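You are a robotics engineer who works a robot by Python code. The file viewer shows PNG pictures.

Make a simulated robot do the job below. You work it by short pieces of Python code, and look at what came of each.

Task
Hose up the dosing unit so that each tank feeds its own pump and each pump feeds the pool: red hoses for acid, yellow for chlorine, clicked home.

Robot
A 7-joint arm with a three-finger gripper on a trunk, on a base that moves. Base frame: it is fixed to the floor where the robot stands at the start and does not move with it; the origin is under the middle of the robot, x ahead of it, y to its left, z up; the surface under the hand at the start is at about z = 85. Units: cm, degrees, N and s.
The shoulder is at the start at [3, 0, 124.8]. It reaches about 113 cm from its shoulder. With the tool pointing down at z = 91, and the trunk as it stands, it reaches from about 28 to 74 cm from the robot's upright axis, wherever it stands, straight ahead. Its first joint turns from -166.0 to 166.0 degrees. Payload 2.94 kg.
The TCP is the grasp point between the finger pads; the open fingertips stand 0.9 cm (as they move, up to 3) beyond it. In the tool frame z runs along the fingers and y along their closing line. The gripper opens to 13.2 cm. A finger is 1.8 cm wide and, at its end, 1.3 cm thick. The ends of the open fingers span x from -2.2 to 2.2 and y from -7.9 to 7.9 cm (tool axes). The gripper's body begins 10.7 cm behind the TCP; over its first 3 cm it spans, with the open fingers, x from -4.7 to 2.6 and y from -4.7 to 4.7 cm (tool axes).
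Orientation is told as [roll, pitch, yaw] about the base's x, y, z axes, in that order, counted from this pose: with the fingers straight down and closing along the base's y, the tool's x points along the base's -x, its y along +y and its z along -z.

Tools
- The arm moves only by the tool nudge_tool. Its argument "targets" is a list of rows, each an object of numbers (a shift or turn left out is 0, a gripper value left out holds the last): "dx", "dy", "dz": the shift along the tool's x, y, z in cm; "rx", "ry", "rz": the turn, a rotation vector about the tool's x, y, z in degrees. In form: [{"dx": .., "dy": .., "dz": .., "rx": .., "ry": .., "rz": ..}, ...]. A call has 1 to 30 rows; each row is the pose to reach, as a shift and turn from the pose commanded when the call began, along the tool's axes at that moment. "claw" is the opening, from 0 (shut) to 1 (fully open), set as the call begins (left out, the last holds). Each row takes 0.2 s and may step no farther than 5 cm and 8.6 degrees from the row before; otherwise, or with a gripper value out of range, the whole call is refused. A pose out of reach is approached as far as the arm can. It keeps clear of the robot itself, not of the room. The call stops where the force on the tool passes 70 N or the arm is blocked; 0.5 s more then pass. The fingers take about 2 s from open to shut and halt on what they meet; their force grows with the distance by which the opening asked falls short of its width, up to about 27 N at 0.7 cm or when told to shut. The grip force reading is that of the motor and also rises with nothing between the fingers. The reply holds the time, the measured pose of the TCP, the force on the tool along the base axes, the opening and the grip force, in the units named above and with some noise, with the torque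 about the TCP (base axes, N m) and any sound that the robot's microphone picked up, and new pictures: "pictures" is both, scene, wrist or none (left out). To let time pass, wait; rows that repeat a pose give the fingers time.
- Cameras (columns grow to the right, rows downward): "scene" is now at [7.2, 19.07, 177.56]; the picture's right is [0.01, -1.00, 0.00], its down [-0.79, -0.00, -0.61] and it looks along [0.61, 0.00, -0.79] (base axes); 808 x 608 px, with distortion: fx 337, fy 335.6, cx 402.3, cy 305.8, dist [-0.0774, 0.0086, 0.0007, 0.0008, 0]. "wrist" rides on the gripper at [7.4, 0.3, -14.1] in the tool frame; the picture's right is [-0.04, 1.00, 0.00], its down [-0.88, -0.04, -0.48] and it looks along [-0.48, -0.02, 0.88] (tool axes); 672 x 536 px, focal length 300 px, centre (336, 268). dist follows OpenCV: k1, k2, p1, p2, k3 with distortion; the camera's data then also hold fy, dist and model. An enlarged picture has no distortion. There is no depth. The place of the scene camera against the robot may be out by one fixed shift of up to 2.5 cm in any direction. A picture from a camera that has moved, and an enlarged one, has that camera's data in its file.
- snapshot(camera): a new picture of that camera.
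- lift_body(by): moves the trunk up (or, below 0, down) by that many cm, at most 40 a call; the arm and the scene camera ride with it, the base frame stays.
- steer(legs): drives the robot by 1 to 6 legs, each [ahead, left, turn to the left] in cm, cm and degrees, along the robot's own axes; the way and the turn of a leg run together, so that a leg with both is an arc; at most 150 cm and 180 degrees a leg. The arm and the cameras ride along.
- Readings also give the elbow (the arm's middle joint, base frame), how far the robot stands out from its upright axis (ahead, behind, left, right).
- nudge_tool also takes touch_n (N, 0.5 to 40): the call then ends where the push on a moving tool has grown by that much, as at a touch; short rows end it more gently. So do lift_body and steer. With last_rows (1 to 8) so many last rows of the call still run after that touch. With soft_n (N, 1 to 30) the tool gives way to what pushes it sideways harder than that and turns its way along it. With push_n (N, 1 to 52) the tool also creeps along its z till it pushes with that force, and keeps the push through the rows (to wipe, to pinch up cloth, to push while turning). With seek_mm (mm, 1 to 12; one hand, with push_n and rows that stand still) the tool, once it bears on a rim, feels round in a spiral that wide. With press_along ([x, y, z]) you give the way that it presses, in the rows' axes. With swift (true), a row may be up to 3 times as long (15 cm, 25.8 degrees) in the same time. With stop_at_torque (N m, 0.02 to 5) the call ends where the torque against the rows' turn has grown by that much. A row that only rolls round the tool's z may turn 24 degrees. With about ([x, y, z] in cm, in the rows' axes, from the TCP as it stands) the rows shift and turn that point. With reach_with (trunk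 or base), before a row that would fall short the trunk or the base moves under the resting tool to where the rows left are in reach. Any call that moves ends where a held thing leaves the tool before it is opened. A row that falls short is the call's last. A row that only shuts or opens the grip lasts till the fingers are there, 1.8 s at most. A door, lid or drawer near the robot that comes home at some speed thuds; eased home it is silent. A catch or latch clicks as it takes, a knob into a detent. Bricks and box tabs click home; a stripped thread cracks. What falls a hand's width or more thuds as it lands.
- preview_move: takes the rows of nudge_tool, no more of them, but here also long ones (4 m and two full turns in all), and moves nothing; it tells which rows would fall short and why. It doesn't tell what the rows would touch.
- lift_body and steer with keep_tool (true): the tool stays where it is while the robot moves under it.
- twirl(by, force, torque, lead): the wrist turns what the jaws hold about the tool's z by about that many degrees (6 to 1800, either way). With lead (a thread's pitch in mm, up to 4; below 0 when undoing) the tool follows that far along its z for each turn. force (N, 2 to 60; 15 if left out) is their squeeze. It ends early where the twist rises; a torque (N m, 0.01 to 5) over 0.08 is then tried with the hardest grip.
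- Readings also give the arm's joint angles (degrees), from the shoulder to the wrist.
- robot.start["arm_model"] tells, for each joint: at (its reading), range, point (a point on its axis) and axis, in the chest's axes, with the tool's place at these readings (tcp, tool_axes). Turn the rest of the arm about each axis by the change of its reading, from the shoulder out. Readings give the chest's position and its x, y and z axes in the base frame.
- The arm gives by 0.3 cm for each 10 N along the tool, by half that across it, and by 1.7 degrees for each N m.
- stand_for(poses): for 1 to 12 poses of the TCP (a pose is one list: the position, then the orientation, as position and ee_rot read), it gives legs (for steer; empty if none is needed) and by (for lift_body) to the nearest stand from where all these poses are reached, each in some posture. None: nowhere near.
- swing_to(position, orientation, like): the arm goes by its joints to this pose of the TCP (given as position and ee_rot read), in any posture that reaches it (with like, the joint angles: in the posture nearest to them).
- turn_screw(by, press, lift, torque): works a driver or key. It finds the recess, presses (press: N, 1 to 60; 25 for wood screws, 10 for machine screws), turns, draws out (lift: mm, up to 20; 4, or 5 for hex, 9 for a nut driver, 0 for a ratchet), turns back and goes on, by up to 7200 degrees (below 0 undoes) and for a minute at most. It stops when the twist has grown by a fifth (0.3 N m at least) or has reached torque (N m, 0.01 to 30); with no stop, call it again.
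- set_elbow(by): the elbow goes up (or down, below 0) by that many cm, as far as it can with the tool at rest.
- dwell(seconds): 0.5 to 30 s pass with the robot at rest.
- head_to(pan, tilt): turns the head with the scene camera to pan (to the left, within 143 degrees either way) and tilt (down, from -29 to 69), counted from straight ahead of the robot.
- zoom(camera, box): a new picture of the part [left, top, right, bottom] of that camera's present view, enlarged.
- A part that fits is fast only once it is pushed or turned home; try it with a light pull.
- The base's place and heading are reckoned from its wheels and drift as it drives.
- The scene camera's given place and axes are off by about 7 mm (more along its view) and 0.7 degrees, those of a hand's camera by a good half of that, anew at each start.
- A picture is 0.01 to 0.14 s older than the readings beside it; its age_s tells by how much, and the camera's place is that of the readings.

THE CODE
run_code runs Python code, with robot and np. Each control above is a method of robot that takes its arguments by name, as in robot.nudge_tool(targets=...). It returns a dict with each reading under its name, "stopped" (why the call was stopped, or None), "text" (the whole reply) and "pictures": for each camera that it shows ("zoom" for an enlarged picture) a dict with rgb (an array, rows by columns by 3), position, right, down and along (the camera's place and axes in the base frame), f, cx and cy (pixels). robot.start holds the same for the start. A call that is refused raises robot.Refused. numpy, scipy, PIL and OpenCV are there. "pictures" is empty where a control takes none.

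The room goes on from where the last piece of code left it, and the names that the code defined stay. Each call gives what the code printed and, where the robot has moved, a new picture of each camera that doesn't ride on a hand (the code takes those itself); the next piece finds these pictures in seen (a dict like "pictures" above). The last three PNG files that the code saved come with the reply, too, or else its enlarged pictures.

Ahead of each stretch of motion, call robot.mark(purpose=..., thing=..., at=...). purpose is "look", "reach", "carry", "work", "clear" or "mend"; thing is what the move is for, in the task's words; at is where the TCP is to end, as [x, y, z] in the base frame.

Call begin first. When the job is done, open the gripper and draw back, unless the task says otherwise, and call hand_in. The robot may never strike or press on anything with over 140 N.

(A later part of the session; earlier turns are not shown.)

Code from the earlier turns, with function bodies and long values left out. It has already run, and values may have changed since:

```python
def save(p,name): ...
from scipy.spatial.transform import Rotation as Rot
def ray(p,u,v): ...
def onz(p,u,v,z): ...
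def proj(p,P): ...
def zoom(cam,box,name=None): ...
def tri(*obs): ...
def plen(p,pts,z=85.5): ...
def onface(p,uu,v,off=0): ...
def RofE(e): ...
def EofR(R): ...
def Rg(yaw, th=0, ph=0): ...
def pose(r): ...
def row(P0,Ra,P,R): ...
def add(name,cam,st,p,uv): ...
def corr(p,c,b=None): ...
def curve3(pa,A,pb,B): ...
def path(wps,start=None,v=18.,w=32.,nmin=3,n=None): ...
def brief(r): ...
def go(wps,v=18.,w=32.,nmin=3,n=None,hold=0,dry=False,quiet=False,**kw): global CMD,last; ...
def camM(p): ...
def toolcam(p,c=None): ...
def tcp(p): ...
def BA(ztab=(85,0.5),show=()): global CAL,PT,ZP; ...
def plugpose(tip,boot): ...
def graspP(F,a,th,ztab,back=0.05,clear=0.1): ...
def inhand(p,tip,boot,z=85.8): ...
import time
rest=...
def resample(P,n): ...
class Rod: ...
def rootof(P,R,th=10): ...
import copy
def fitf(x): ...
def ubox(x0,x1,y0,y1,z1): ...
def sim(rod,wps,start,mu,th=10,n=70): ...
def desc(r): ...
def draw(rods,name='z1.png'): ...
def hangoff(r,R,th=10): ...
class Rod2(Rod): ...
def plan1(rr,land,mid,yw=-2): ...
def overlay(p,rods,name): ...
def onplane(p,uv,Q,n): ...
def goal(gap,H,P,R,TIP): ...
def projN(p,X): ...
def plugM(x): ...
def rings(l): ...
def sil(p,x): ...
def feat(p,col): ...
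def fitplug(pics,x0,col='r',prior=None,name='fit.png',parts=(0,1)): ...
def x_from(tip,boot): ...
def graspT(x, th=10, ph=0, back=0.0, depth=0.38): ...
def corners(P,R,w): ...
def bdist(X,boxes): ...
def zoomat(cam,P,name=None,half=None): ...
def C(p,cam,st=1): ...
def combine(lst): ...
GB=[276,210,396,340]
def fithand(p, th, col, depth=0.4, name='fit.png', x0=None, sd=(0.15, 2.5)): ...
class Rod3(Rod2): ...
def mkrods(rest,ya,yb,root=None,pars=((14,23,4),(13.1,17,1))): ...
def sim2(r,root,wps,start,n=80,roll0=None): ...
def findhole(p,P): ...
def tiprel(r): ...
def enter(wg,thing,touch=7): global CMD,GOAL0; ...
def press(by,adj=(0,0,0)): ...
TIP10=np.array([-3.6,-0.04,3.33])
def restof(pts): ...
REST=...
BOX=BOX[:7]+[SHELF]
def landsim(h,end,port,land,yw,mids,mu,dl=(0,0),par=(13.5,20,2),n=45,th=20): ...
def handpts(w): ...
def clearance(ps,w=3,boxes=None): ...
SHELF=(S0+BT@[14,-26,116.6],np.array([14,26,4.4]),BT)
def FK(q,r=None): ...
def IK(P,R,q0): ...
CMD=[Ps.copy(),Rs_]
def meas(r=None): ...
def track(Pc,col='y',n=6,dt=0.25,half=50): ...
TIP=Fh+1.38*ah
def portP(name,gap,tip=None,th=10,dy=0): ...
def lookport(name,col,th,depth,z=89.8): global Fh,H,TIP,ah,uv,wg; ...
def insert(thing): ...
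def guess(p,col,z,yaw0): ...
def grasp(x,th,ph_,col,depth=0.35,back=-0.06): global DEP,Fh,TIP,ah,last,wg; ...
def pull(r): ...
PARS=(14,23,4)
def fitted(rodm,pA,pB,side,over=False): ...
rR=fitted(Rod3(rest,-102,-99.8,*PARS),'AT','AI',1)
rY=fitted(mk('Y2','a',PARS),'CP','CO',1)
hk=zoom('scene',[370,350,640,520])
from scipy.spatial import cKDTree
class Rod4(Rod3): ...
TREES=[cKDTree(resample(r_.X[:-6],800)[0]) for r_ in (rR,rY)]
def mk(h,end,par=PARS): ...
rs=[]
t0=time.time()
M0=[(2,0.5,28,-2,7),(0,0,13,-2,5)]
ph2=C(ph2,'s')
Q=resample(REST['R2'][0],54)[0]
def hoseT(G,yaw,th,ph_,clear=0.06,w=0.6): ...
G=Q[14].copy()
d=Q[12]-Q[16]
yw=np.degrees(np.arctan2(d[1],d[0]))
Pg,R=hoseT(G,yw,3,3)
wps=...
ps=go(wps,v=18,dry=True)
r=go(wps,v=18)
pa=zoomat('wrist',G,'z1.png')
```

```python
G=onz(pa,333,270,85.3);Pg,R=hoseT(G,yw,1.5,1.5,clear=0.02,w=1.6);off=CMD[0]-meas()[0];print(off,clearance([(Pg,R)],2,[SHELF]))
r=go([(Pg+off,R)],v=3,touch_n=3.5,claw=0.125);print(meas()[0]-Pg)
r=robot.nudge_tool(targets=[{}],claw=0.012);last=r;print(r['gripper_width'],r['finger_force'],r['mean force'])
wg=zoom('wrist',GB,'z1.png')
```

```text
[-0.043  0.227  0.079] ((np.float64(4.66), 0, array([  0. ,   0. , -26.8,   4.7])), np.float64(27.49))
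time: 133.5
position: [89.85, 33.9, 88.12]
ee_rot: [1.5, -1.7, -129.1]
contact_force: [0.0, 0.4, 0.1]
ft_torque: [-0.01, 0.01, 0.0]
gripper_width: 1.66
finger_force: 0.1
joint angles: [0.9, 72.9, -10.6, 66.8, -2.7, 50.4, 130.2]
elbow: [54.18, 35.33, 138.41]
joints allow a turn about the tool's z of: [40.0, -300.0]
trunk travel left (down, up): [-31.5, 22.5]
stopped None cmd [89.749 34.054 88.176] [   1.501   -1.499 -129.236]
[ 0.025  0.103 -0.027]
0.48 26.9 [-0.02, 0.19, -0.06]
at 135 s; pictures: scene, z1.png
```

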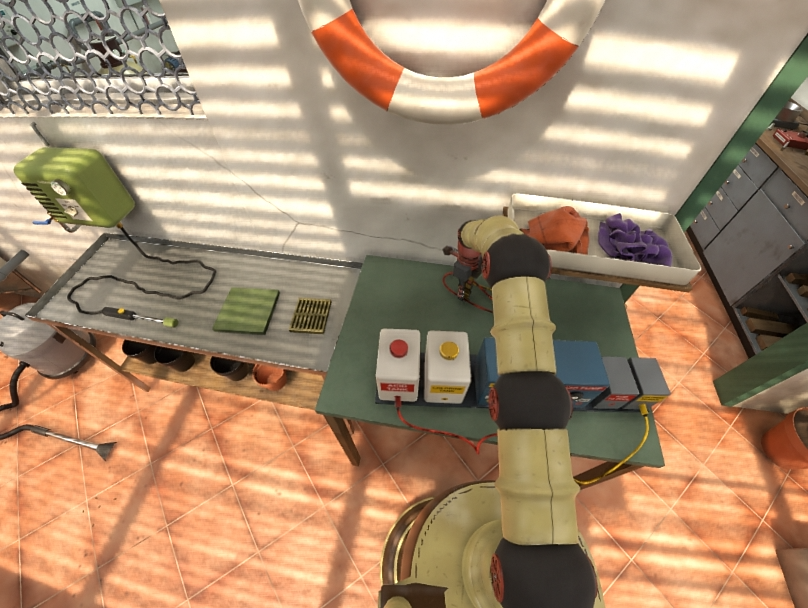

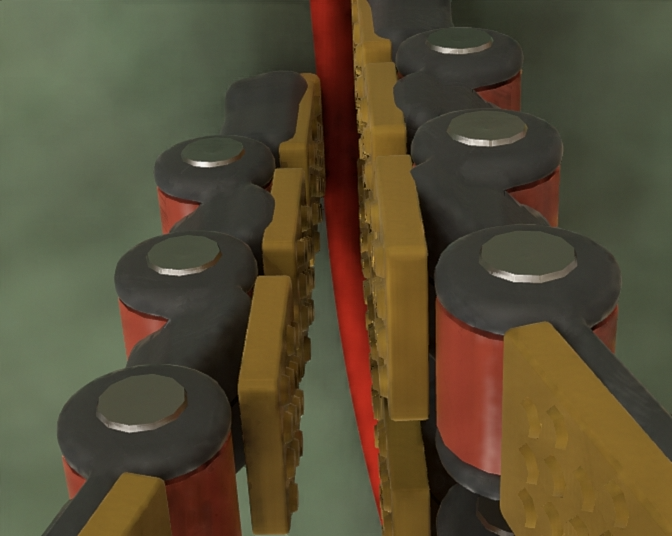

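```python
P2=CMD[0]+[-6.5,15.5,0.25];R2=Rg(yw+8,1.5,1.5)
robot.mark(purpose='carry',thing='second red hose out from under the shelf',at=[float(t) for t in P2])
r=go([((CMD[0]+P2)/2+[0,0,0.8],Rg(yw+4,1.5,1.5)),(P2,R2)],v=11,quiet=True);print(r['stopped'],r['gripper_width'])
robot.mark(purpose='clear',thing='second red hose',at=[float(t) for t in P2+[0,0,3]])
r=robot.nudge_tool(targets=[{}],claw=0.2);last=r
w9=robot.snapshot(camera='wrist')['pictures']['wrist'];save(w9,'w.png')
pa=zoomat('wrist',[77,34.5,85.8],'z1.png')
```

```text
None 0.48
at 138 s; pictures: scene, w.png, z1.png
```

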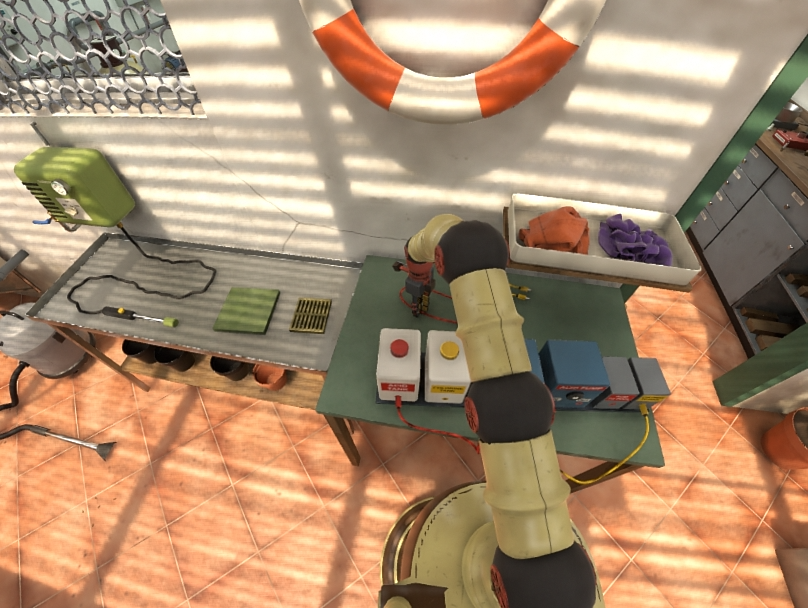

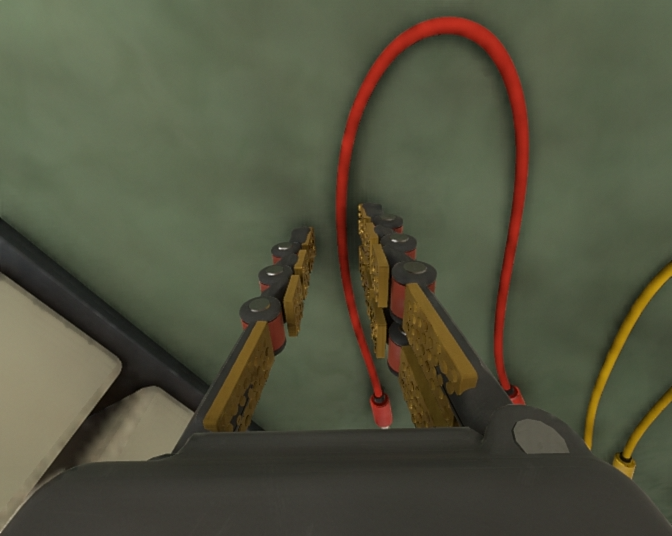

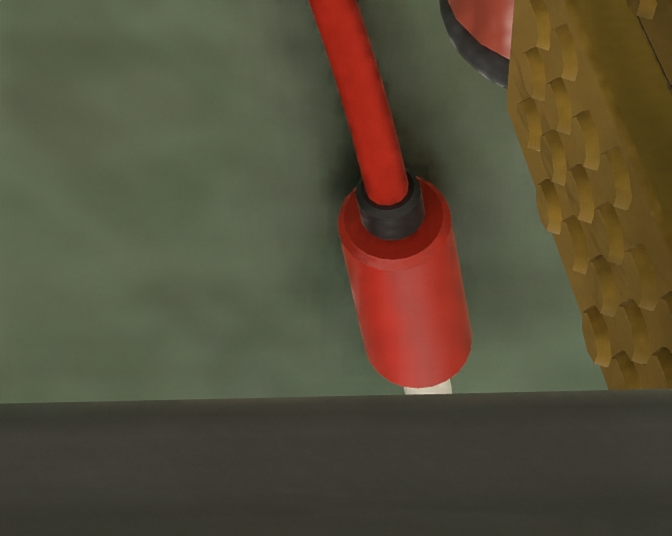

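```python
b_=onz(pa,386,195,85.8);f_=onz(pa,419,345,85.8);a_=f_-b_;x0=np.r_[f_,np.degrees(np.arctan2(a_[1],a_[0])),0]
xA=fitplug([pa],x0,'r',prior={2:(85.8,0.05),4:(0,1)},parts=(0,),name='z2.png');xA[4]=0
TH=8;Pg,R=graspT(xA,TH,0)
wps=[((CMD[0]+Pg)/2+[0,0,3],Rg((yw+8+xA[3])/2,5)),(Pg-R[:,2]*3.2,R)]
ps=go(wps,v=12,dry=True);cl=clearance(ps,2.7);print(cl);assert cl[0][0]>2
robot.mark(purpose='reach',thing='second red hose, first plug',at=[float(t) for t in Pg])
r=go(wps,v=12,quiet=True);save(r['w'],'w.png');w10=r['w']
pa=zoomat('wrist',xA[:3]+[.3,1,0])
xA=fitplug([pa],xA,'r',prior={2:(85.8,0.05),4:(0,1)})
```

```text
plug [  77.179   32.491   85.803 -112.147    0.115] rms 0.31 88
9 every row is in reach
((np.float64(2.2), 0, array([ 0. , -2.4,  0.3,  1.1])), np.float64(0.57))
plug [  77.214   32.667   85.795 -112.119   -0.112] rms 0.34 109
at 140 s; pictures: scene, z2.png, w.png, fit.png
```

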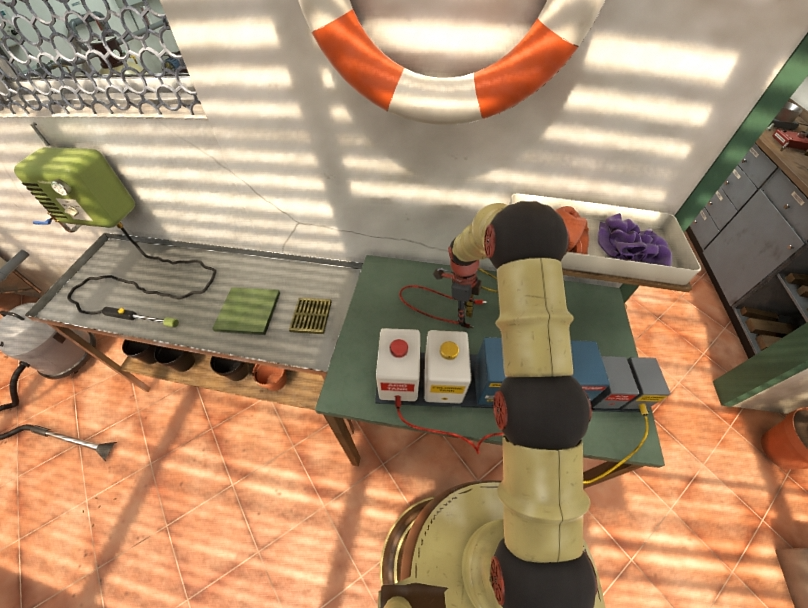

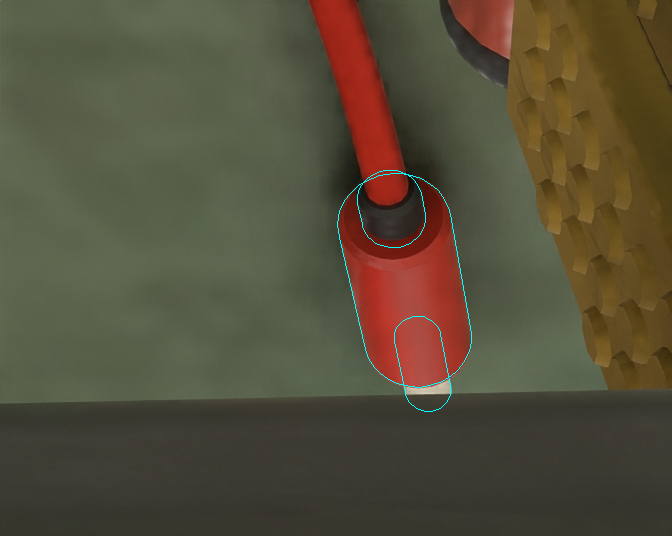

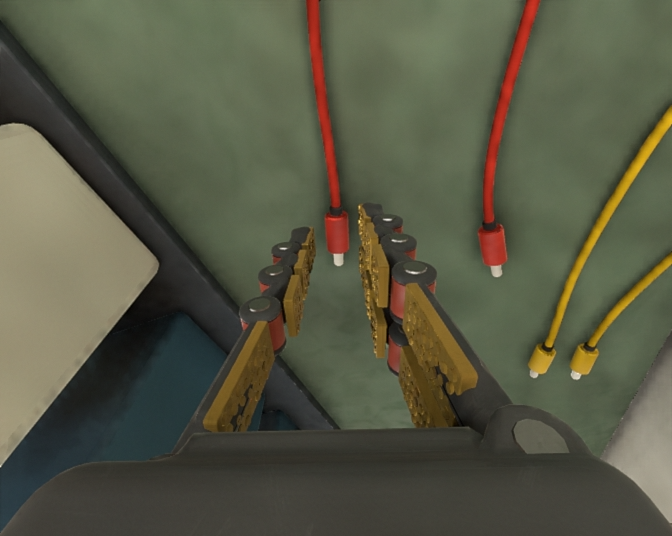

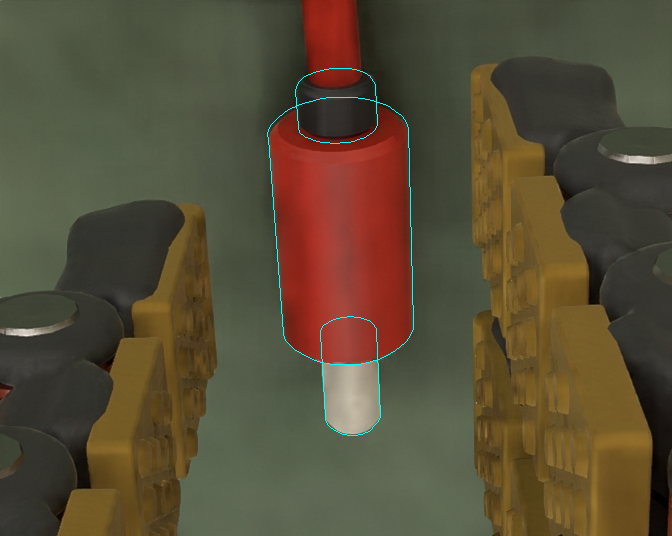

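```python
xA[4]=0;grasp(xA,TH,0,'r',0.42)
rr=mk('R2','a');rr,_=sim(rr,[graspT(xA,TH)],graspT(xA+[0,.1,0,0,0],TH),0.45,TH,n=4);print(desc(rr))
Rl=Rg(-3,20);ho=hangoff(mk('R2','a'),Rl,TH);print(ho)
Pl=np.array([45.5,2.5,85.2])-ho
lift=[([78,36,98],Rg(-106,10)),([77,37,122],Rg(-84,17)),([76.5,34.5,144],Rg(-52,24)),([72,28,162],Rg(-22,28)),([62,12,164.5],Rg(-9,26)),(Pl+[-0.5,0,21.5],Rg(-3,22))]
ps=go(lift,n=30,dry=True);cl=clearance(ps,1.6);print(cl)
rh,trk=sim(rr,lift,graspT(xA,TH),0.45,TH,n=70)
print([(X[-1].round(0).tolist(),float(bdist(X,[SHELF]).min().round(1)),float(bdist(X,BOX[2:7]).min().round(1))) for X in trk[::5]])
```

```text
off [0.045 0.141 0.045]
((np.float64(1.77), 0, array([1.3  , 2.375, 0.3  , 1.1  ])), np.float64(0.07))
None [-0.3, 0.0, -0.2] rel [-0.001 -0.035  0.012]
1.53 23.5 [0.21, -0.21, 0.05] [-2.0, 57.6, -1.6, 87.3, -11.3, 40.1, 123.3]
plug [ 2.688 -0.    -2.617  0.08  -0.125] rms 0.98 107
nominal front 2.6
[-2.297 -0.     2.966] [-0.99   0.001  0.141]
B [81.5 32.1 85.8] yaw -111 pitch 3 edge 40.4 face -31.5 zmin 85
[ -7.205   3.774 -56.328]
32 every row is in reach
((np.float64(2.22), 0, array([1.3 , 1.85, 0.3 , 1.1 ])), np.float64(0.52))
[([81.0, 30.0, 86.0], 24.1, 14.4), ([81.0, 30.0, 86.0], 22.8, 14.2), ([81.0, 30.0, 86.0], 15.9, 13.8), ([82.0, 29.0, 85.0], 11.3, 8.5), ([82.0, 29.0, 85.0], 10.9, 4.7), ([82.0, 29.0, 85.0], 11.5, 2.4), ([82.0, 29.0, 85.0], 14.4, 6.0), ([76.0, 41.0, 89.0], 13.1, 9.1), ([72.0, 38.0, 98.0], 12.5, 4.8), ([68.0, 34.0, 105.0], 13.2, 5.5), ([64.0, 28.0, 107.0], 15.9, 4.8), ([58.0, 19.0, 108.0], 19.8, 5.7), ([53.0, 12.0, 108.0], 23.7, 5.7), ([47.0, 5.0, 107.0], 27.8, 5.2), ([45.0, 2.0, 107.0], 29.1, 5.7), ([45.0, 2.0, 107.0], 29.1, 5.7)]
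at 143 s; pictures: scene, z1.png, fit.png
```

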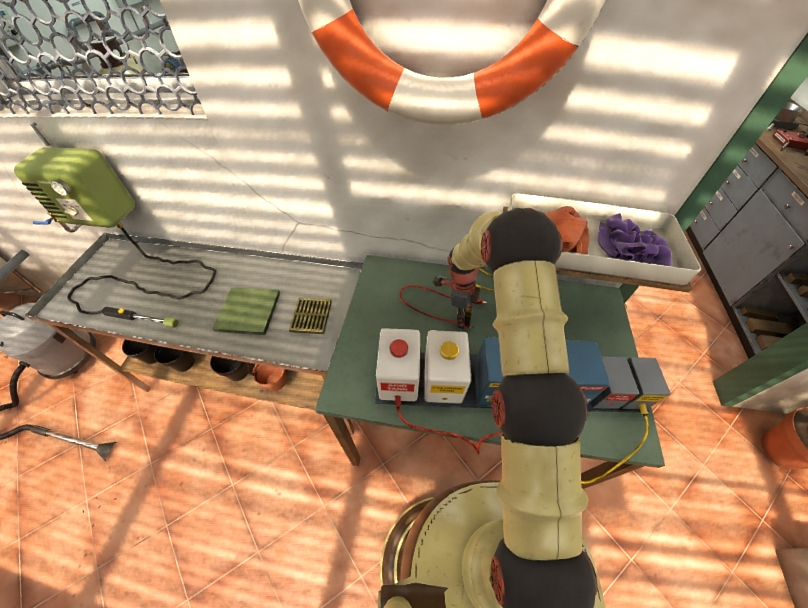

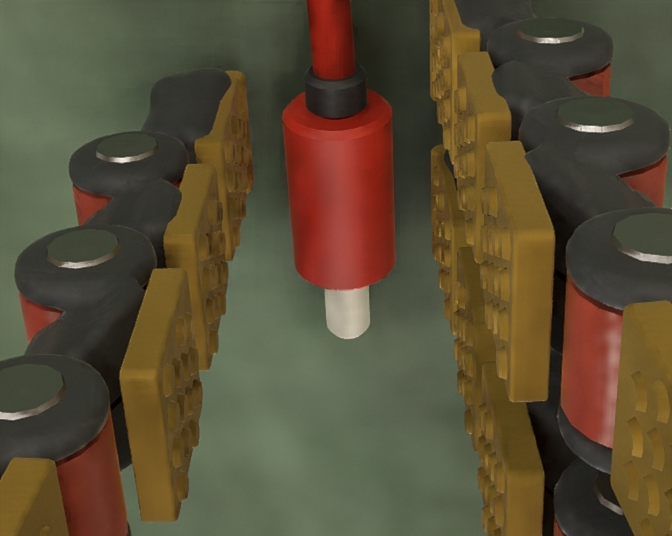

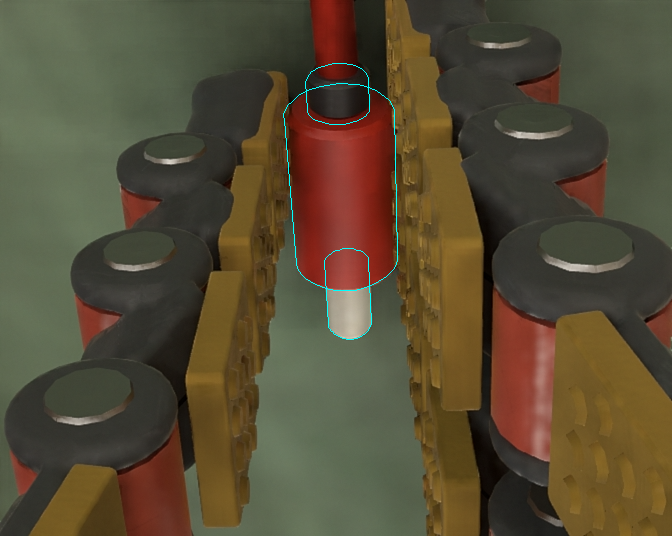

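```python
robot.mark(purpose='carry',thing='second red hose to the acid-to-pool port',at=[float(t) for t in portP('AP',1.3,TIP,TH)[0]])
l1=lift[:3]+[([73.5,30.5,162.5],Rg(-24,28))]
r=go(l1,v=18,quiet=True);print(r['stopped'],r['gripper_width']);assert not r['stopped']
r=go(lift[4:],n=15)
Bc=(rh.X[-2]+rh.X[-3])/2;print(Bc);tk=track(Bc,'r',n=6)
wg=zoom('wrist',GB);Fh,ah=fithand(wg,TH,'r',DEP);print(Fh,ah)
```

```text
None 1.53
time: 153.4
position: [52.24, -1.42, 162.94]
ee_rot: [-0.1, -22.1, -2.9]
contact_force: [0.1, 0.1, 0.0]
ft_torque: [-0.01, -0.03, -0.01]
gripper_width: 1.53
finger_force: 23.8
joint angles: [50.1, 16.5, -16.1, 67.8, 16.0, 95.9, -43.1]
elbow: [18.09, 27.42, 168.51]
joints allow a turn about the tool's z of: [210.0, -120.0]
trunk travel left (down, up): [-31.5, 22.5]
stopped None cmd [ 52.205  -1.274 163.028] [  0. -22.  -3.]
[ 45.274   2.596 109.007]
[[ 46.6   3.4 109. ]
 [ 46.2   3.1 109. ]
 [ 45.8   3.  109. ]
 [ 45.5   2.8 109. ]
 [ 45.3   2.7 109. ]
 [ 45.3   2.7 109. ]]
plug [ 2.716 -0.016 -2.636 -0.381 -0.039] rms 1.09 102
nominal front 2.6
[-2.322 -0.016  2.988] [-0.99  -0.007  0.14 ]
at 156 s; pictures: scene, z1.png, fit.png
```

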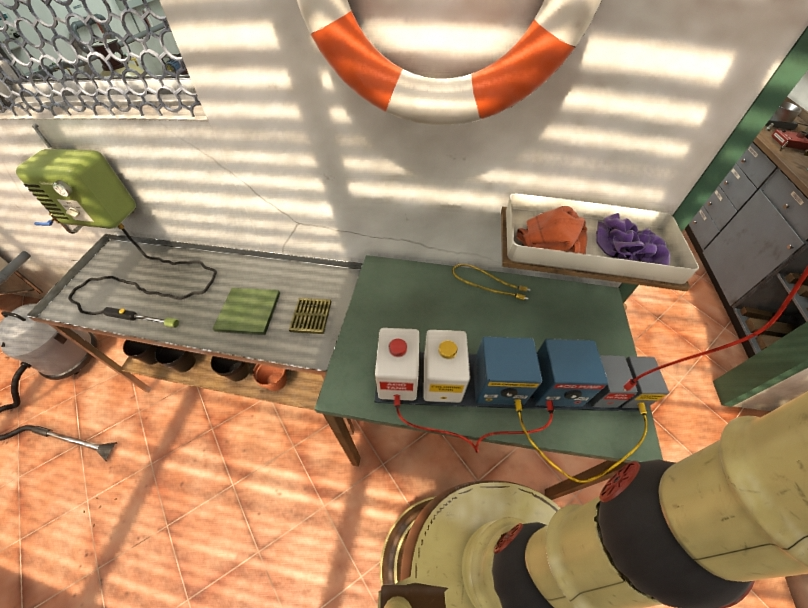

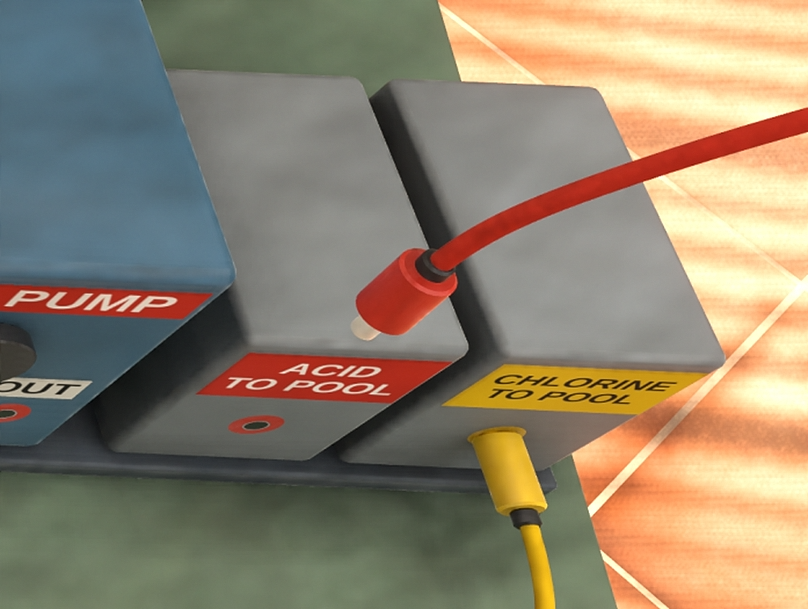

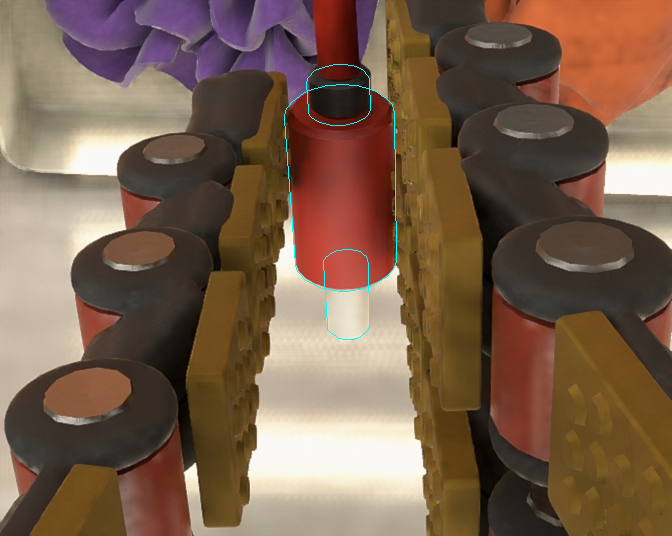

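```python
sY=zoom('scene',[430,245,545,331]);sF=zoom('scene',[370,370,570,520])
TIP=Fh+1.38*ah;DP=np.array([0.1,0.03,0])
Pe,Re=portP('AP',1.3,TIP,TH,0)
down=[(Pl+[0.3,0,0],Rl),(Pe+[2,0.5,28],Rg(-2,7)),(Pe+[0,0,13],Rg(-2,5)),(Pe,Re)]
ps=go(down,v=14,dry=True);cl=clearance(ps,1.6);print(cl);assert cl[0][0]>1 and len(ps)<=30
r=go(down,v=14);save(r['w'],'w.png')
lookport('AP','r',TH,DEP)
```

```text
28 every row is in reach
((np.float64(2.79), 27, array([-1.3 ,  1.85,  0.3 ,  1.1 ])), np.float64(2.62))
time: 161.6
position: [43.32, -3.99, 92.28]
ee_rot: [0.0, -7.9, -2.5]
contact_force: [-0.6, 0.4, -0.2]
ft_torque: [-0.01, 0.01, 0.0]
gripper_width: 1.54
finger_force: 22.3
joint angles: [54.7, 25.7, 24.9, 108.4, 21.5, 16.9, -72.4]
elbow: [28.36, 11.57, 156.24]
joints allow a turn about the tool's z of: [250.0, -100.0]
trunk travel left (down, up): [-31.5, 22.5]
stopped None cmd [43.23  -3.933 92.415] [-0.   -8.   -2.38]
plug [ 2.678 -0.049 -2.608 -0.8    0.065] rms 1.09 106
nominal front 2.6
hole px [361.047 395.289] pred [357.888 390.169] size [0.8  0.53]
H [48.724 -4.136 89.8  ] map [48.62  -4.181 89.778] tip [47.224 -4.273 89.773] axis [ 1.    -0.018 -0.   ]
at 162 s; pictures: scene, w.png, fit.png
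```

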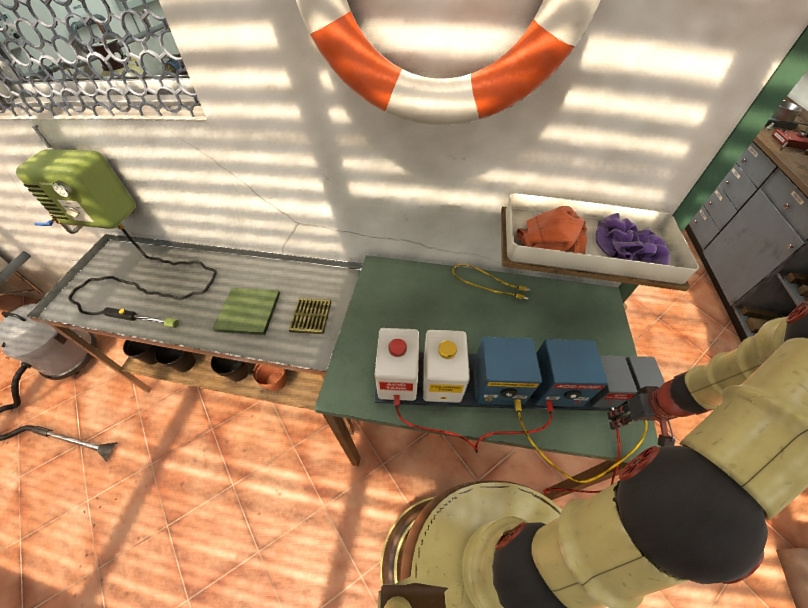

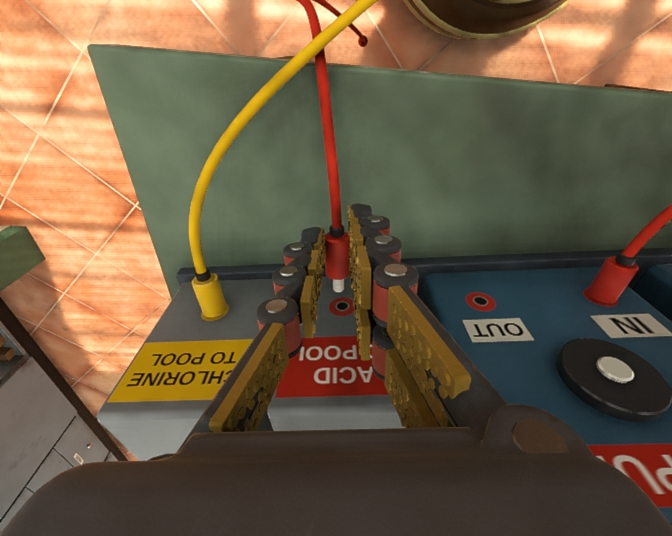

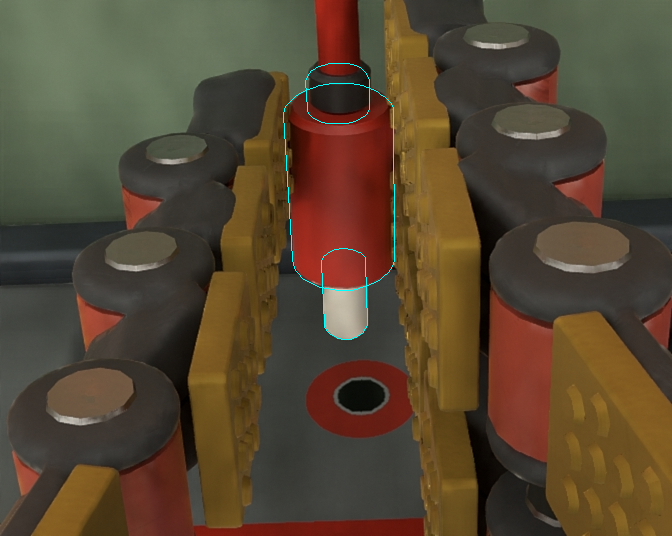

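```python
hk=zoom('scene',[500,390,680,525],'z2.png')
import inspect,textwrap
def solveV(s,P,R,boxes=(),mu=0.6,iters=30,damp=0.0,visc=0.0):
    kc=150.;Xp=getattr(s,'X',None)
    if Xp is None: Xp=s.fk(s.q,P,R)[0]
    Nf=getattr(s,'Nf',np.zeros(len(s.W)));eps=0.01;qp=s.q.copy();V=visc*s.K[0,1]
    def En(q):
        X,J,Rs=s.fk(q,P,R);c=s.sdf(X,boxes);u=np.sqrt(((X-Xp)**2).sum(1)+eps**2)
        return 0.5*(s.K*q*q).sum()+0.5*V*((q-qp)**2).sum()+s.W@X[:,2]+sum(0.5*kc*(np.minimum(d,0)**2).sum() for d,n in c)+mu*Nf@u,X,J,Rs,c,u
    e,X,J,Rs,c,u=En(s.q)
    for it in range(iters):
        g=np.zeros_like(X);g[:,2]=s.W;wf=mu*Nf/u;g+=wf[:,None]*(X-Xp);H=wf[:,None,None]*np.eye(3)
        for d,n in c:
            if d.min()<0.01: g+=(kc*d*(d<0))[:,None]*n;H=H+(kc*(d<0.01))[:,None,None]*n[:,:,None]*n[:,None,:]
        r=(X[:,None,:]-J[None,:,:])*s.mask[:,:,None];A=Rs@Rot.from_rotvec(-s.q/2).as_matrix()
        Jm=np.cross(A.transpose(0,2,1)[None],r[:,:,None,:]).reshape(len(X),-1,3)
        G=np.einsum('pkd,pd->k',Jm,g)+(s.K*s.q+V*(s.q-qp)).ravel();H=H+np.eye(3)*(s.W/25)[:,None,None]
        Jf=Jm.transpose(1,0,2).reshape(Jm.shape[1],-1)
        HH=(Jm@H).transpose(1,0,2).reshape(Jm.shape[1],-1)@Jf.T+np.diag(s.K.ravel()*1.2+V)
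        dq=-np.linalg.solve(HH,G);t=min(1,0.3/max(np.abs(dq).max(),1e-9),(0.5 if len(boxes) else 99)/max(np.abs(dq@Jf).max(),1e-9));dq=dq.reshape(-1,3)
        for _ in range(10):
            o=En(s.q+t*dq)
            if o[0]<e: break
            t*=0.4
        else: break
        de=e-o[0];s.q=s.q+t*dq;e,X,J,Rs,c,u=o
        if de<2e-3: break
    s.X=X;s.Nf=0.5*Nf+0.5*sum((-kc*np.minimum(d,0) for d,n in c),np.zeros(len(X)));return X
Rod4.solve=solveV
from scipy.spatial.transform import Slerp
def simT(rod,start,segs,mu,tau,th,sub=4):
    # segs: list of (wps, path kwargs) or a wait in seconds
    r=copy.deepcopy(rod);trk=[];cur=start
    for sg in segs:
        ps=[cur]*int(sg/0.2) if np.isscalar(sg) else path(sg[0],start=cur,**sg[1])
        for P,R in ps:
            k=int(min(max(1,np.ceil(np.linalg.norm(P-cur[0])/0.6)),8));sl=Slerp([0,1],Rot.from_matrix([cur[1],R]))
            for f in np.arange(1,k+1)/k: r.solve(*rootof(cur[0]*(1-f)+P*f,sl(f).as_matrix(),th),BOX,mu,iters=20,visc=tau*k/0.2)
            cur=(P,R);trk.append(r.X.copy())
    return r,np.array(trk),cur
t0=time.time();ST={}
for tau in (1,3,8):
    r1,trk,cur=simT(rr,graspT(xA,TH),[(l1,dict(v=18)),1,(lift[4:],dict(n=15)),3.4],0.4,tau,TH)
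    print(tau,[((X[-2]+X[-3])/2).round(1).tolist() for X in trk[-13::4]])
    r2,trk,cur=simT(r1,cur,[(down,dict(v=14)),1],0.4,tau,TH);print('   ',desc(r2),[X[-1].round(0).tolist() for X in trk[8:26:2]]);ST[tau]=r2
print(time.time()-t0)
```

```text
1 [[45.3, 2.6, 109.0], [45.3, 2.6, 109.0], [45.3, 2.6, 109.0], [45.3, 2.6, 109.0]]
    B [42.4  9.  85.8] yaw 34 pitch 1 edge 5.6 face 6.5 zmin 75 [[46.0, 3.0, 86.0], [45.0, 5.0, 85.0], [45.0, 5.0, 85.0], [45.0, 6.0, 85.0], [45.0, 8.0, 85.0], [46.0, 10.0, 85.0], [46.0, 10.0, 86.0], [46.0, 10.0, 86.0], [44.0, 11.0, 86.0]]
3 [[45.7, 2.6, 109.3], [45.6, 2.6, 109.2], [45.5, 2.6, 109.1], [45.5, 2.6, 109.1]]
    B [39.8 10.7 85.9] yaw 40 pitch 9 edge 2.7 face 9.3 zmin 75 [[46.0, 3.0, 86.0], [44.0, 6.0, 85.0], [44.0, 6.0, 85.0], [44.0, 6.0, 85.0], [45.0, 8.0, 85.0], [45.0, 10.0, 85.0], [45.0, 12.0, 86.0], [43.0, 12.0, 86.0], [42.0, 12.0, 86.0]]
8 [[47.5, 2.7, 113.4], [47.4, 2.7, 112.7], [47.3, 2.6, 112.1], [47.1, 2.6, 111.6]]
    B [39.7  9.  86. ] yaw 36 pitch 10 edge 2.8 face 9.3 zmin 74 [[47.0, 3.0, 88.0], [46.0, 5.0, 84.0], [46.0, 5.0, 84.0], [46.0, 5.0, 85.0], [46.0, 6.0, 85.0], [47.0, 7.0, 85.0], [46.0, 8.0, 86.0], [44.0, 10.0, 86.0], [42.0, 10.0, 86.0]]
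14.795129537582397
at 163 s; pictures: z2.png
```

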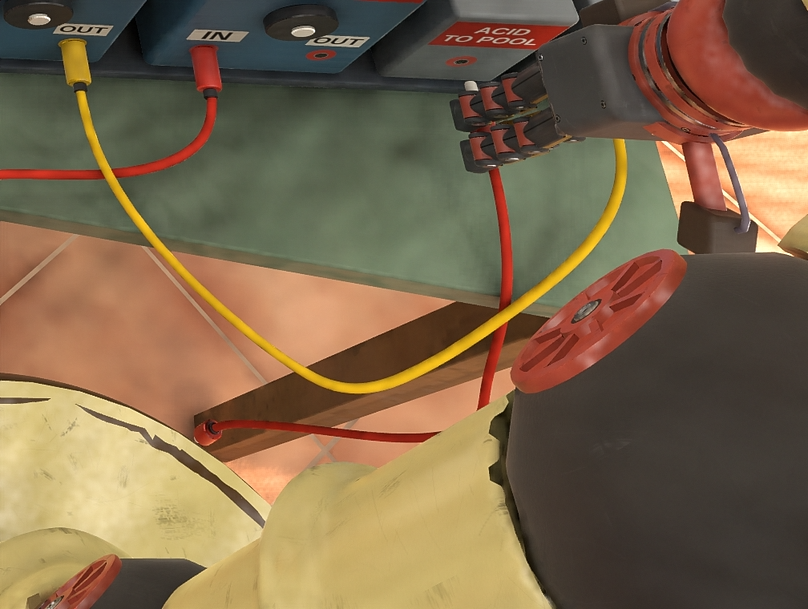

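```python
HANG={}
def hanging(h,end,R,th):
    r=mk(h,end)
    global TREES
    T_,TREES=TREES,[]
    for _ in range(3): X=r.solve(*rootof([0,0,0],R,th),iters=300)
    TREES=T_;return r,X[-1].copy()
def landT(h,end,port,land,Rl,mids,mu,tau,th=8,v=9):
    r,ho=hanging(h,end,Rl,th);Pl=np.array([land[0],land[1],land[2] if len(land)>2 else 85.4])-ho;r.X=r.X+Pl
    Pe,Re=portP(port,1.0,np.array([-3.65,-0.04,3.18]),th)
    wps=[(Pe+m[:3],Rg(*m[3:])) for m in mids]+[(Pe,Re)]
    r,trk,_=simT(r,(Pl,Rl),[(wps,dict(v=v)),3],mu,tau,th);r,_,_=simT(r,(Pe,Re),[2],mu,0,th);return r,Pl,trk
t0=time.time()
CAND=[((46,2.5),Rg(-3,20),[(2,.5,28,-2,7),(0,0,13,-2,5)]),
((46,-2),Rg(-3,20),[(2,.5,28,-2,7),(0,0,13,-2,5)]),
((46,1),Rg(-3,20),[(4,6,42,-10,14),(1,6,28,-10,7),(0,3,13,-5,5)]),
((46,1),Rg(-45,20),[(2,3,42,-40,14),(1,4,28,-25,7),(0,2,13,-10,5)]),
((46,1),Rg(-25,20),[(0,5,42,-25,14),(-2,5,28,-20,7),(0,3,13,-10,5)])]
for c in CAND:
    print(c[0],EofR(c[1]).round(0),c[2])
    for mu,tau in ((0.28,0),(0.3,3),(0.4,3),(0.55,1)):
        r_,Pl_,trk=landT('R2','a','AP',*c,mu,tau);print('  ',mu,tau,desc(r_),Pl_.round(1))
print(time.time()-t0)
```

```text
(46, 2.5) [ -0. -20.  -3.] [(2, 0.5, 28, -2, 7), (0, 0, 13, -2, 5)]
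   0.28 0 B [39.9 12.5 85.9] yaw 44 pitch 7 edge 2.5 face 9.2 zmin 75 [ 53.2  -1.3 141.7]
   0.3 3 B [39.2 14.2 85.8] yaw 46 pitch 10 edge 1.6 face 10.0 zmin 75 [ 53.2  -1.3 141.7]
   0.4 3 B [41.2 10.  85.8] yaw 38 pitch 3 edge 4.2 face 7.8 zmin 75 [ 53.2  -1.3 141.7]
   0.55 1 B [44.   2.8 85.8] yaw 17 pitch 0 edge 8.2 face 4.7 zmin 76 [ 53.2  -1.3 141.7]
(46, -2) [ -0. -20.  -3.] [(2, 0.5, 28, -2, 7), (0, 0, 13, -2, 5)]
   0.28 0 B [39.4 12.7 85.9] yaw 45 pitch 9 edge 2.0 face 9.7 zmin 75 [ 53.2  -5.8 141.7]
   0.3 3 B [39.2 14.1 85.9] yaw 46 pitch 11 edge 1.6 face 10.0 zmin 75 [ 53.2  -5.8 141.7]
   0.4 3 B [42.4  7.9 85.8] yaw 32 pitch 1 edge 5.7 face 6.5 zmin 75 [ 53.2  -5.8 141.7]
   0.55 1 B [44.4  0.4 85.8] yaw 7 pitch 1 edge 8.9 face 4.2 zmin 76 [ 53.2  -5.8 141.7]
(46, 1) [ -0. -20.  -3.] [(4, 6, 42, -10, 14), (1, 6, 28, -10, 7), (0, 3, 13, -5, 5)]
   0.28 0 B [40.2 14.8 85.8] yaw 45 pitch 7 edge 2.5 face 9.0 zmin 75 [ 53.2  -2.8 141.7]
   0.3 3 B [39.7 15.8 85.8] yaw 46 pitch 8 edge 1.8 face 9.5 zmin 75 [ 53.2  -2.8 141.7]
   0.4 3 B [42.7  9.  85.8] yaw 30 pitch 1 edge 5.8 face 6.3 zmin 75 [ 53.2  -2.8 141.7]
   0.55 1 B [44.6  5.4 85.8] yaw 15 pitch -0 edge 8.3 face 4.3 zmin 76 [ 53.2  -2.8 141.7]
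(46, 1) [  0. -20. -45.] [(2, 3, 42, -40, 14), (1, 4, 28, -25, 7), (0, 2, 13, -10, 5)]
   0.28 0 B [43.4  6.9 85.8] yaw 26 pitch 0 edge 6.9 face 5.5 zmin 75 [ 48.8  -6.6 141.7]
   0.3 3 B [39.7 10.5 85.9] yaw 39 pitch 9 edge 2.6 face 9.3 zmin 75 [ 48.8  -6.6 141.7]
   0.4 3 B [43.   7.1 85.8] yaw 26 pitch 1 edge 6.5 face 5.9 zmin 75 [ 48.8  -6.6 141.7]
   0.55 1 B [45.   4.3 85.8] yaw 10 pitch 0 edge 8.8 face 3.8 zmin 76 [ 48.8  -6.6 141.7]
(46, 1) [  0. -20. -25.] [(0, 5, 42, -25, 14), (-2, 5, 28, -20, 7), (0, 3, 13, -10, 5)]
   0.28 0 B [42.2 10.6 85.8] yaw 35 pitch 2 edge 5.1 face 6.9 zmin 75 [ 51.3  -5.2 141.7]
   0.3 3 B [39.9 12.6 85.9] yaw 41 pitch 8 edge 2.5 face 9.2 zmin 75 [ 51.3  -5.2 141.7]
   0.4 3 B [42.7  8.5 85.8] yaw 28 pitch 1 edge 6.0 face 6.2 zmin 75 [ 51.3  -5.2 141.7]
   0.55 1 B [45.1  4.9 85.8] yaw 8 pitch 0 edge 8.9 face 3.7 zmin 76 [ 51.3  -5.2 141.7]
61.51322102546692
at 163 s; pictures: none, as the robot has not moved
```

```python
Rl=Rg(-40,22);rh,ho=hanging('R2','a',Rl,TH);print(ho)
Pgap=np.array([33.3,3,0])-ho;print(Pgap)
up=[([41.5,-3.5,103],Rg(-10,14)),([38.5,-3.8,118],Rg(-26,20)),([Pgap[0],Pgap[1],132],Rl)]
ps=go(up,v=11,dry=True)
robot.mark(purpose='mend',thing='second red hose, its hanging end',at=[float(Pgap[0]),float(Pgap[1]),145])
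r=go(up,v=11);save(r['w'],'w.png')
hk=zoom('scene',[520,370,720,520],'z1.png')
```

```text
[ -3.275   7.177 -56.419]
[36.575 -4.177 56.419]
21 every row is in reach
time: 167.9
position: [36.57, -4.24, 132.02]
ee_rot: [0.0, -21.9, -39.9]
contact_force: [0.1, 0.8, -0.2]
ft_torque: [-0.01, 0.01, 0.02]
gripper_width: 1.54
finger_force: 23.0
joint angles: [62.5, -10.8, 6.6, 117.7, 11.4, 46.6, -28.9]
elbow: [10.36, 37.37, 169.88]
joints allow a turn about the tool's z of: [200.0, -140.0]
trunk travel left (down, up): [-31.5, 22.5]
stopped None cmd [ 36.575  -4.177 132.   ] [  0. -22. -40.]
at 168 s; pictures: scene, w.png, z1.png
```

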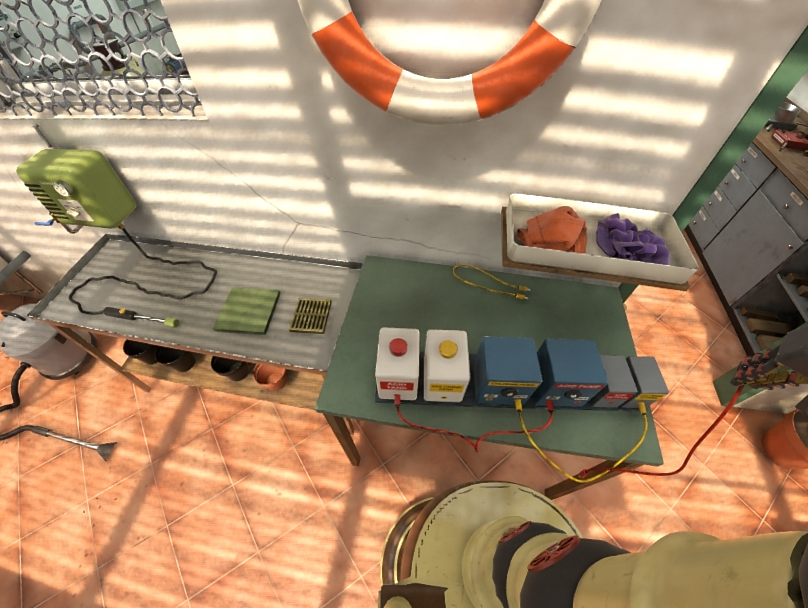

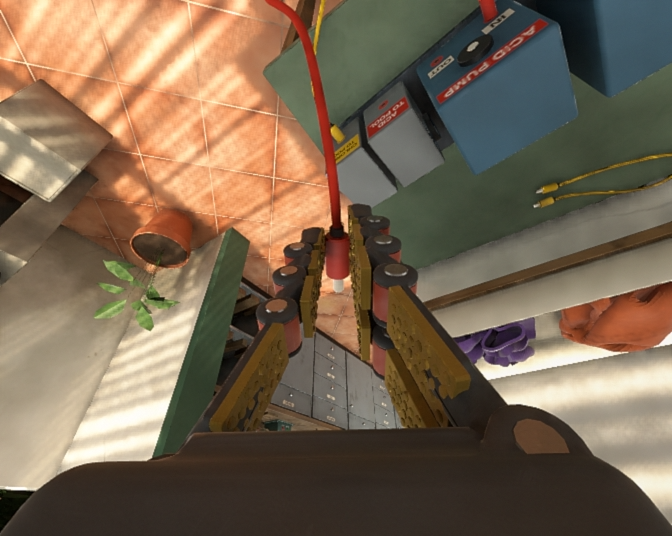

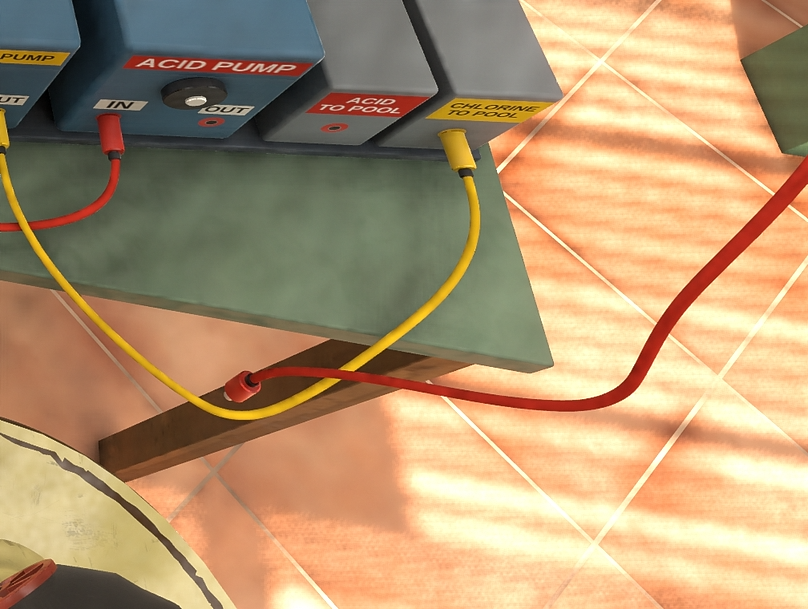

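```python
Pl=np.array([45.8,1.5,85.2])-ho;print(Pl)
r=go([([Pgap[0]+0.3,Pgap[1],143],Rl),([41,-4.8,147],Rl),(Pl+[0,0,2.5],Rl)],v=9)
Bc=Pl+[0,0,2.5]+ho+[0,0,2.4]
pb=zoomat('scene',Bc,'z1.png');print(proj(pb,Bc))
hk=zoom('scene',[520,250,808,467]);rr_=copy.deepcopy(rh);rr_.X=rr_.X+CMD[0];overlay(hk,[rr_],'z2.png')
```

```text
[ 49.075  -5.677 141.619]
time: 172.4
position: [49.25, -5.83, 143.96]
ee_rot: [-0.1, -21.7, -39.8]
contact_force: [0.0, 0.0, -0.2]
ft_torque: [-0.05, 0.0, 0.03]
gripper_width: 1.54
finger_force: 22.7
joint angles: [49.6, 0.2, 0.8, 95.7, 4.1, 61.8, -10.8]
elbow: [14.07, 32.39, 169.49]
joints allow a turn about the tool's z of: [180.0, -160.0]
trunk travel left (down, up): [-31.5, 22.5]
stopped None cmd [ 49.075  -5.677 144.119] [  0. -22. -40.]
[406.071 305.707]
at 173 s; pictures: scene, z1.png, z2.png
```

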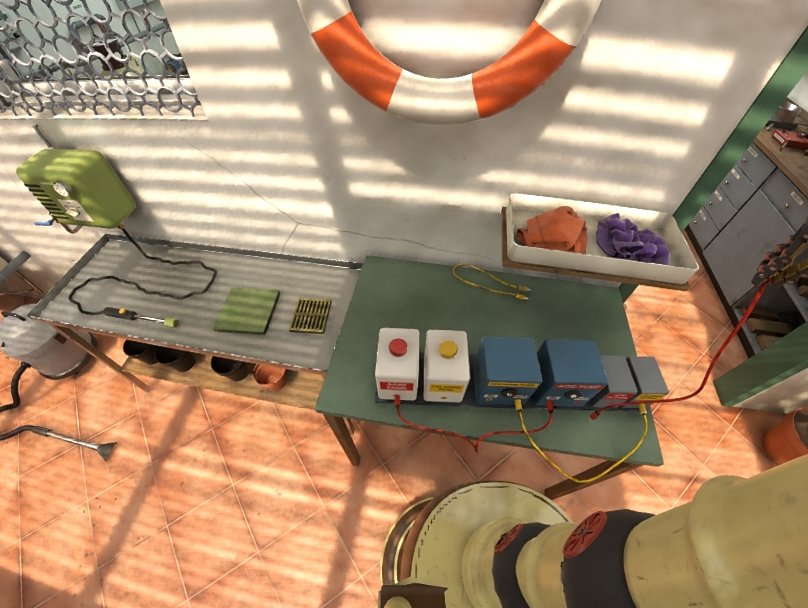

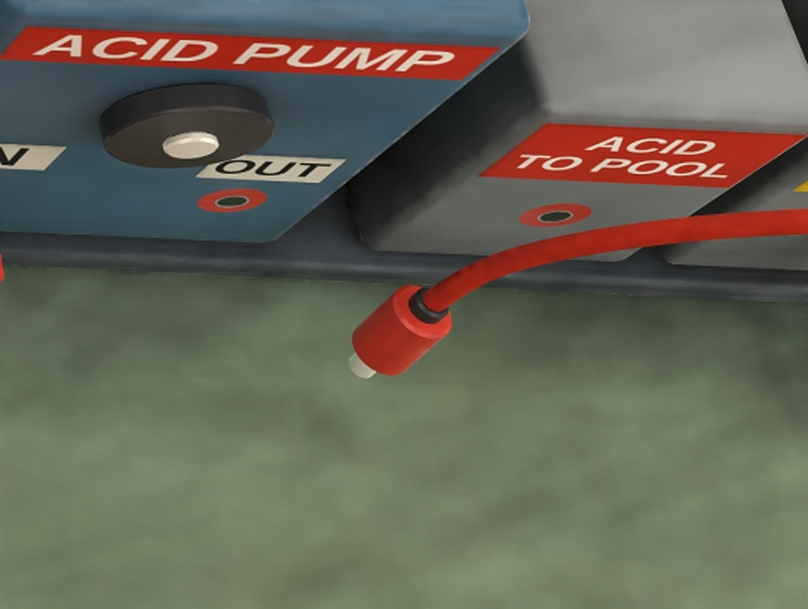

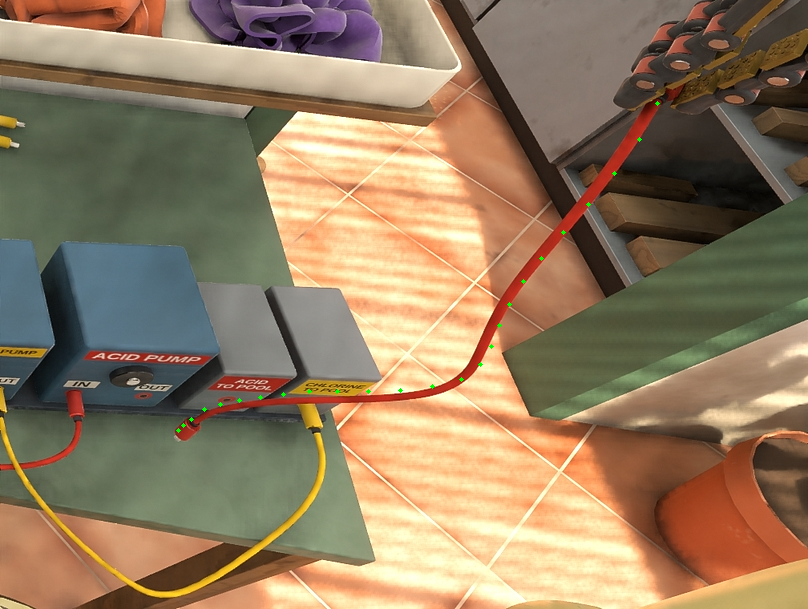

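```python
Pe,Re=portP('AP',1.2,TIP,TH,0.5)
dn=[(Pl+[0.7,0,-0.5],Rl),(Pe+[2.5,0.5,41],Rg(-40,15)),(Pe+[1,2,28],Rg(-30,7)),(Pe+[0,1.2,13],Rg(-12,5)),(Pe,Re)]
SS=[]
for mu,tau in ((0.3,0),(0.4,2)):
    r1,trk,cur=simT(rr_,CMD,[(dn[:3],dict(v=8)),2],mu,tau,TH);print(desc(r1));SS.append(r1)
    r2,trk,cur=simT(r1,cur,[(dn[3:],dict(v=9)),4],mu,tau,TH);print('   ',desc(r2))
r=go(dn[:3],v=8,quiet=True);print(r['stopped']);save(r['w'],'w.png')
hk=zoom('scene',[520,340,760,520]);overlay(hk,SS,'z2.png')
```

```text
B [45.5  4.  86.4] yaw -9 pitch -32 edge 9.4 face 3.3 zmin 85
    B [45.1  4.  85.8] yaw 15 pitch 0 edge 9.0 face 3.6 zmin 76
B [45.5  4.9 86.4] yaw -7 pitch -33 edge 9.3 face 3.3 zmin 85
    B [43.1  6.7 85.8] yaw 24 pitch 1 edge 6.6 face 5.8 zmin 75
None
at 178 s; pictures: scene, w.png, z2.png
```

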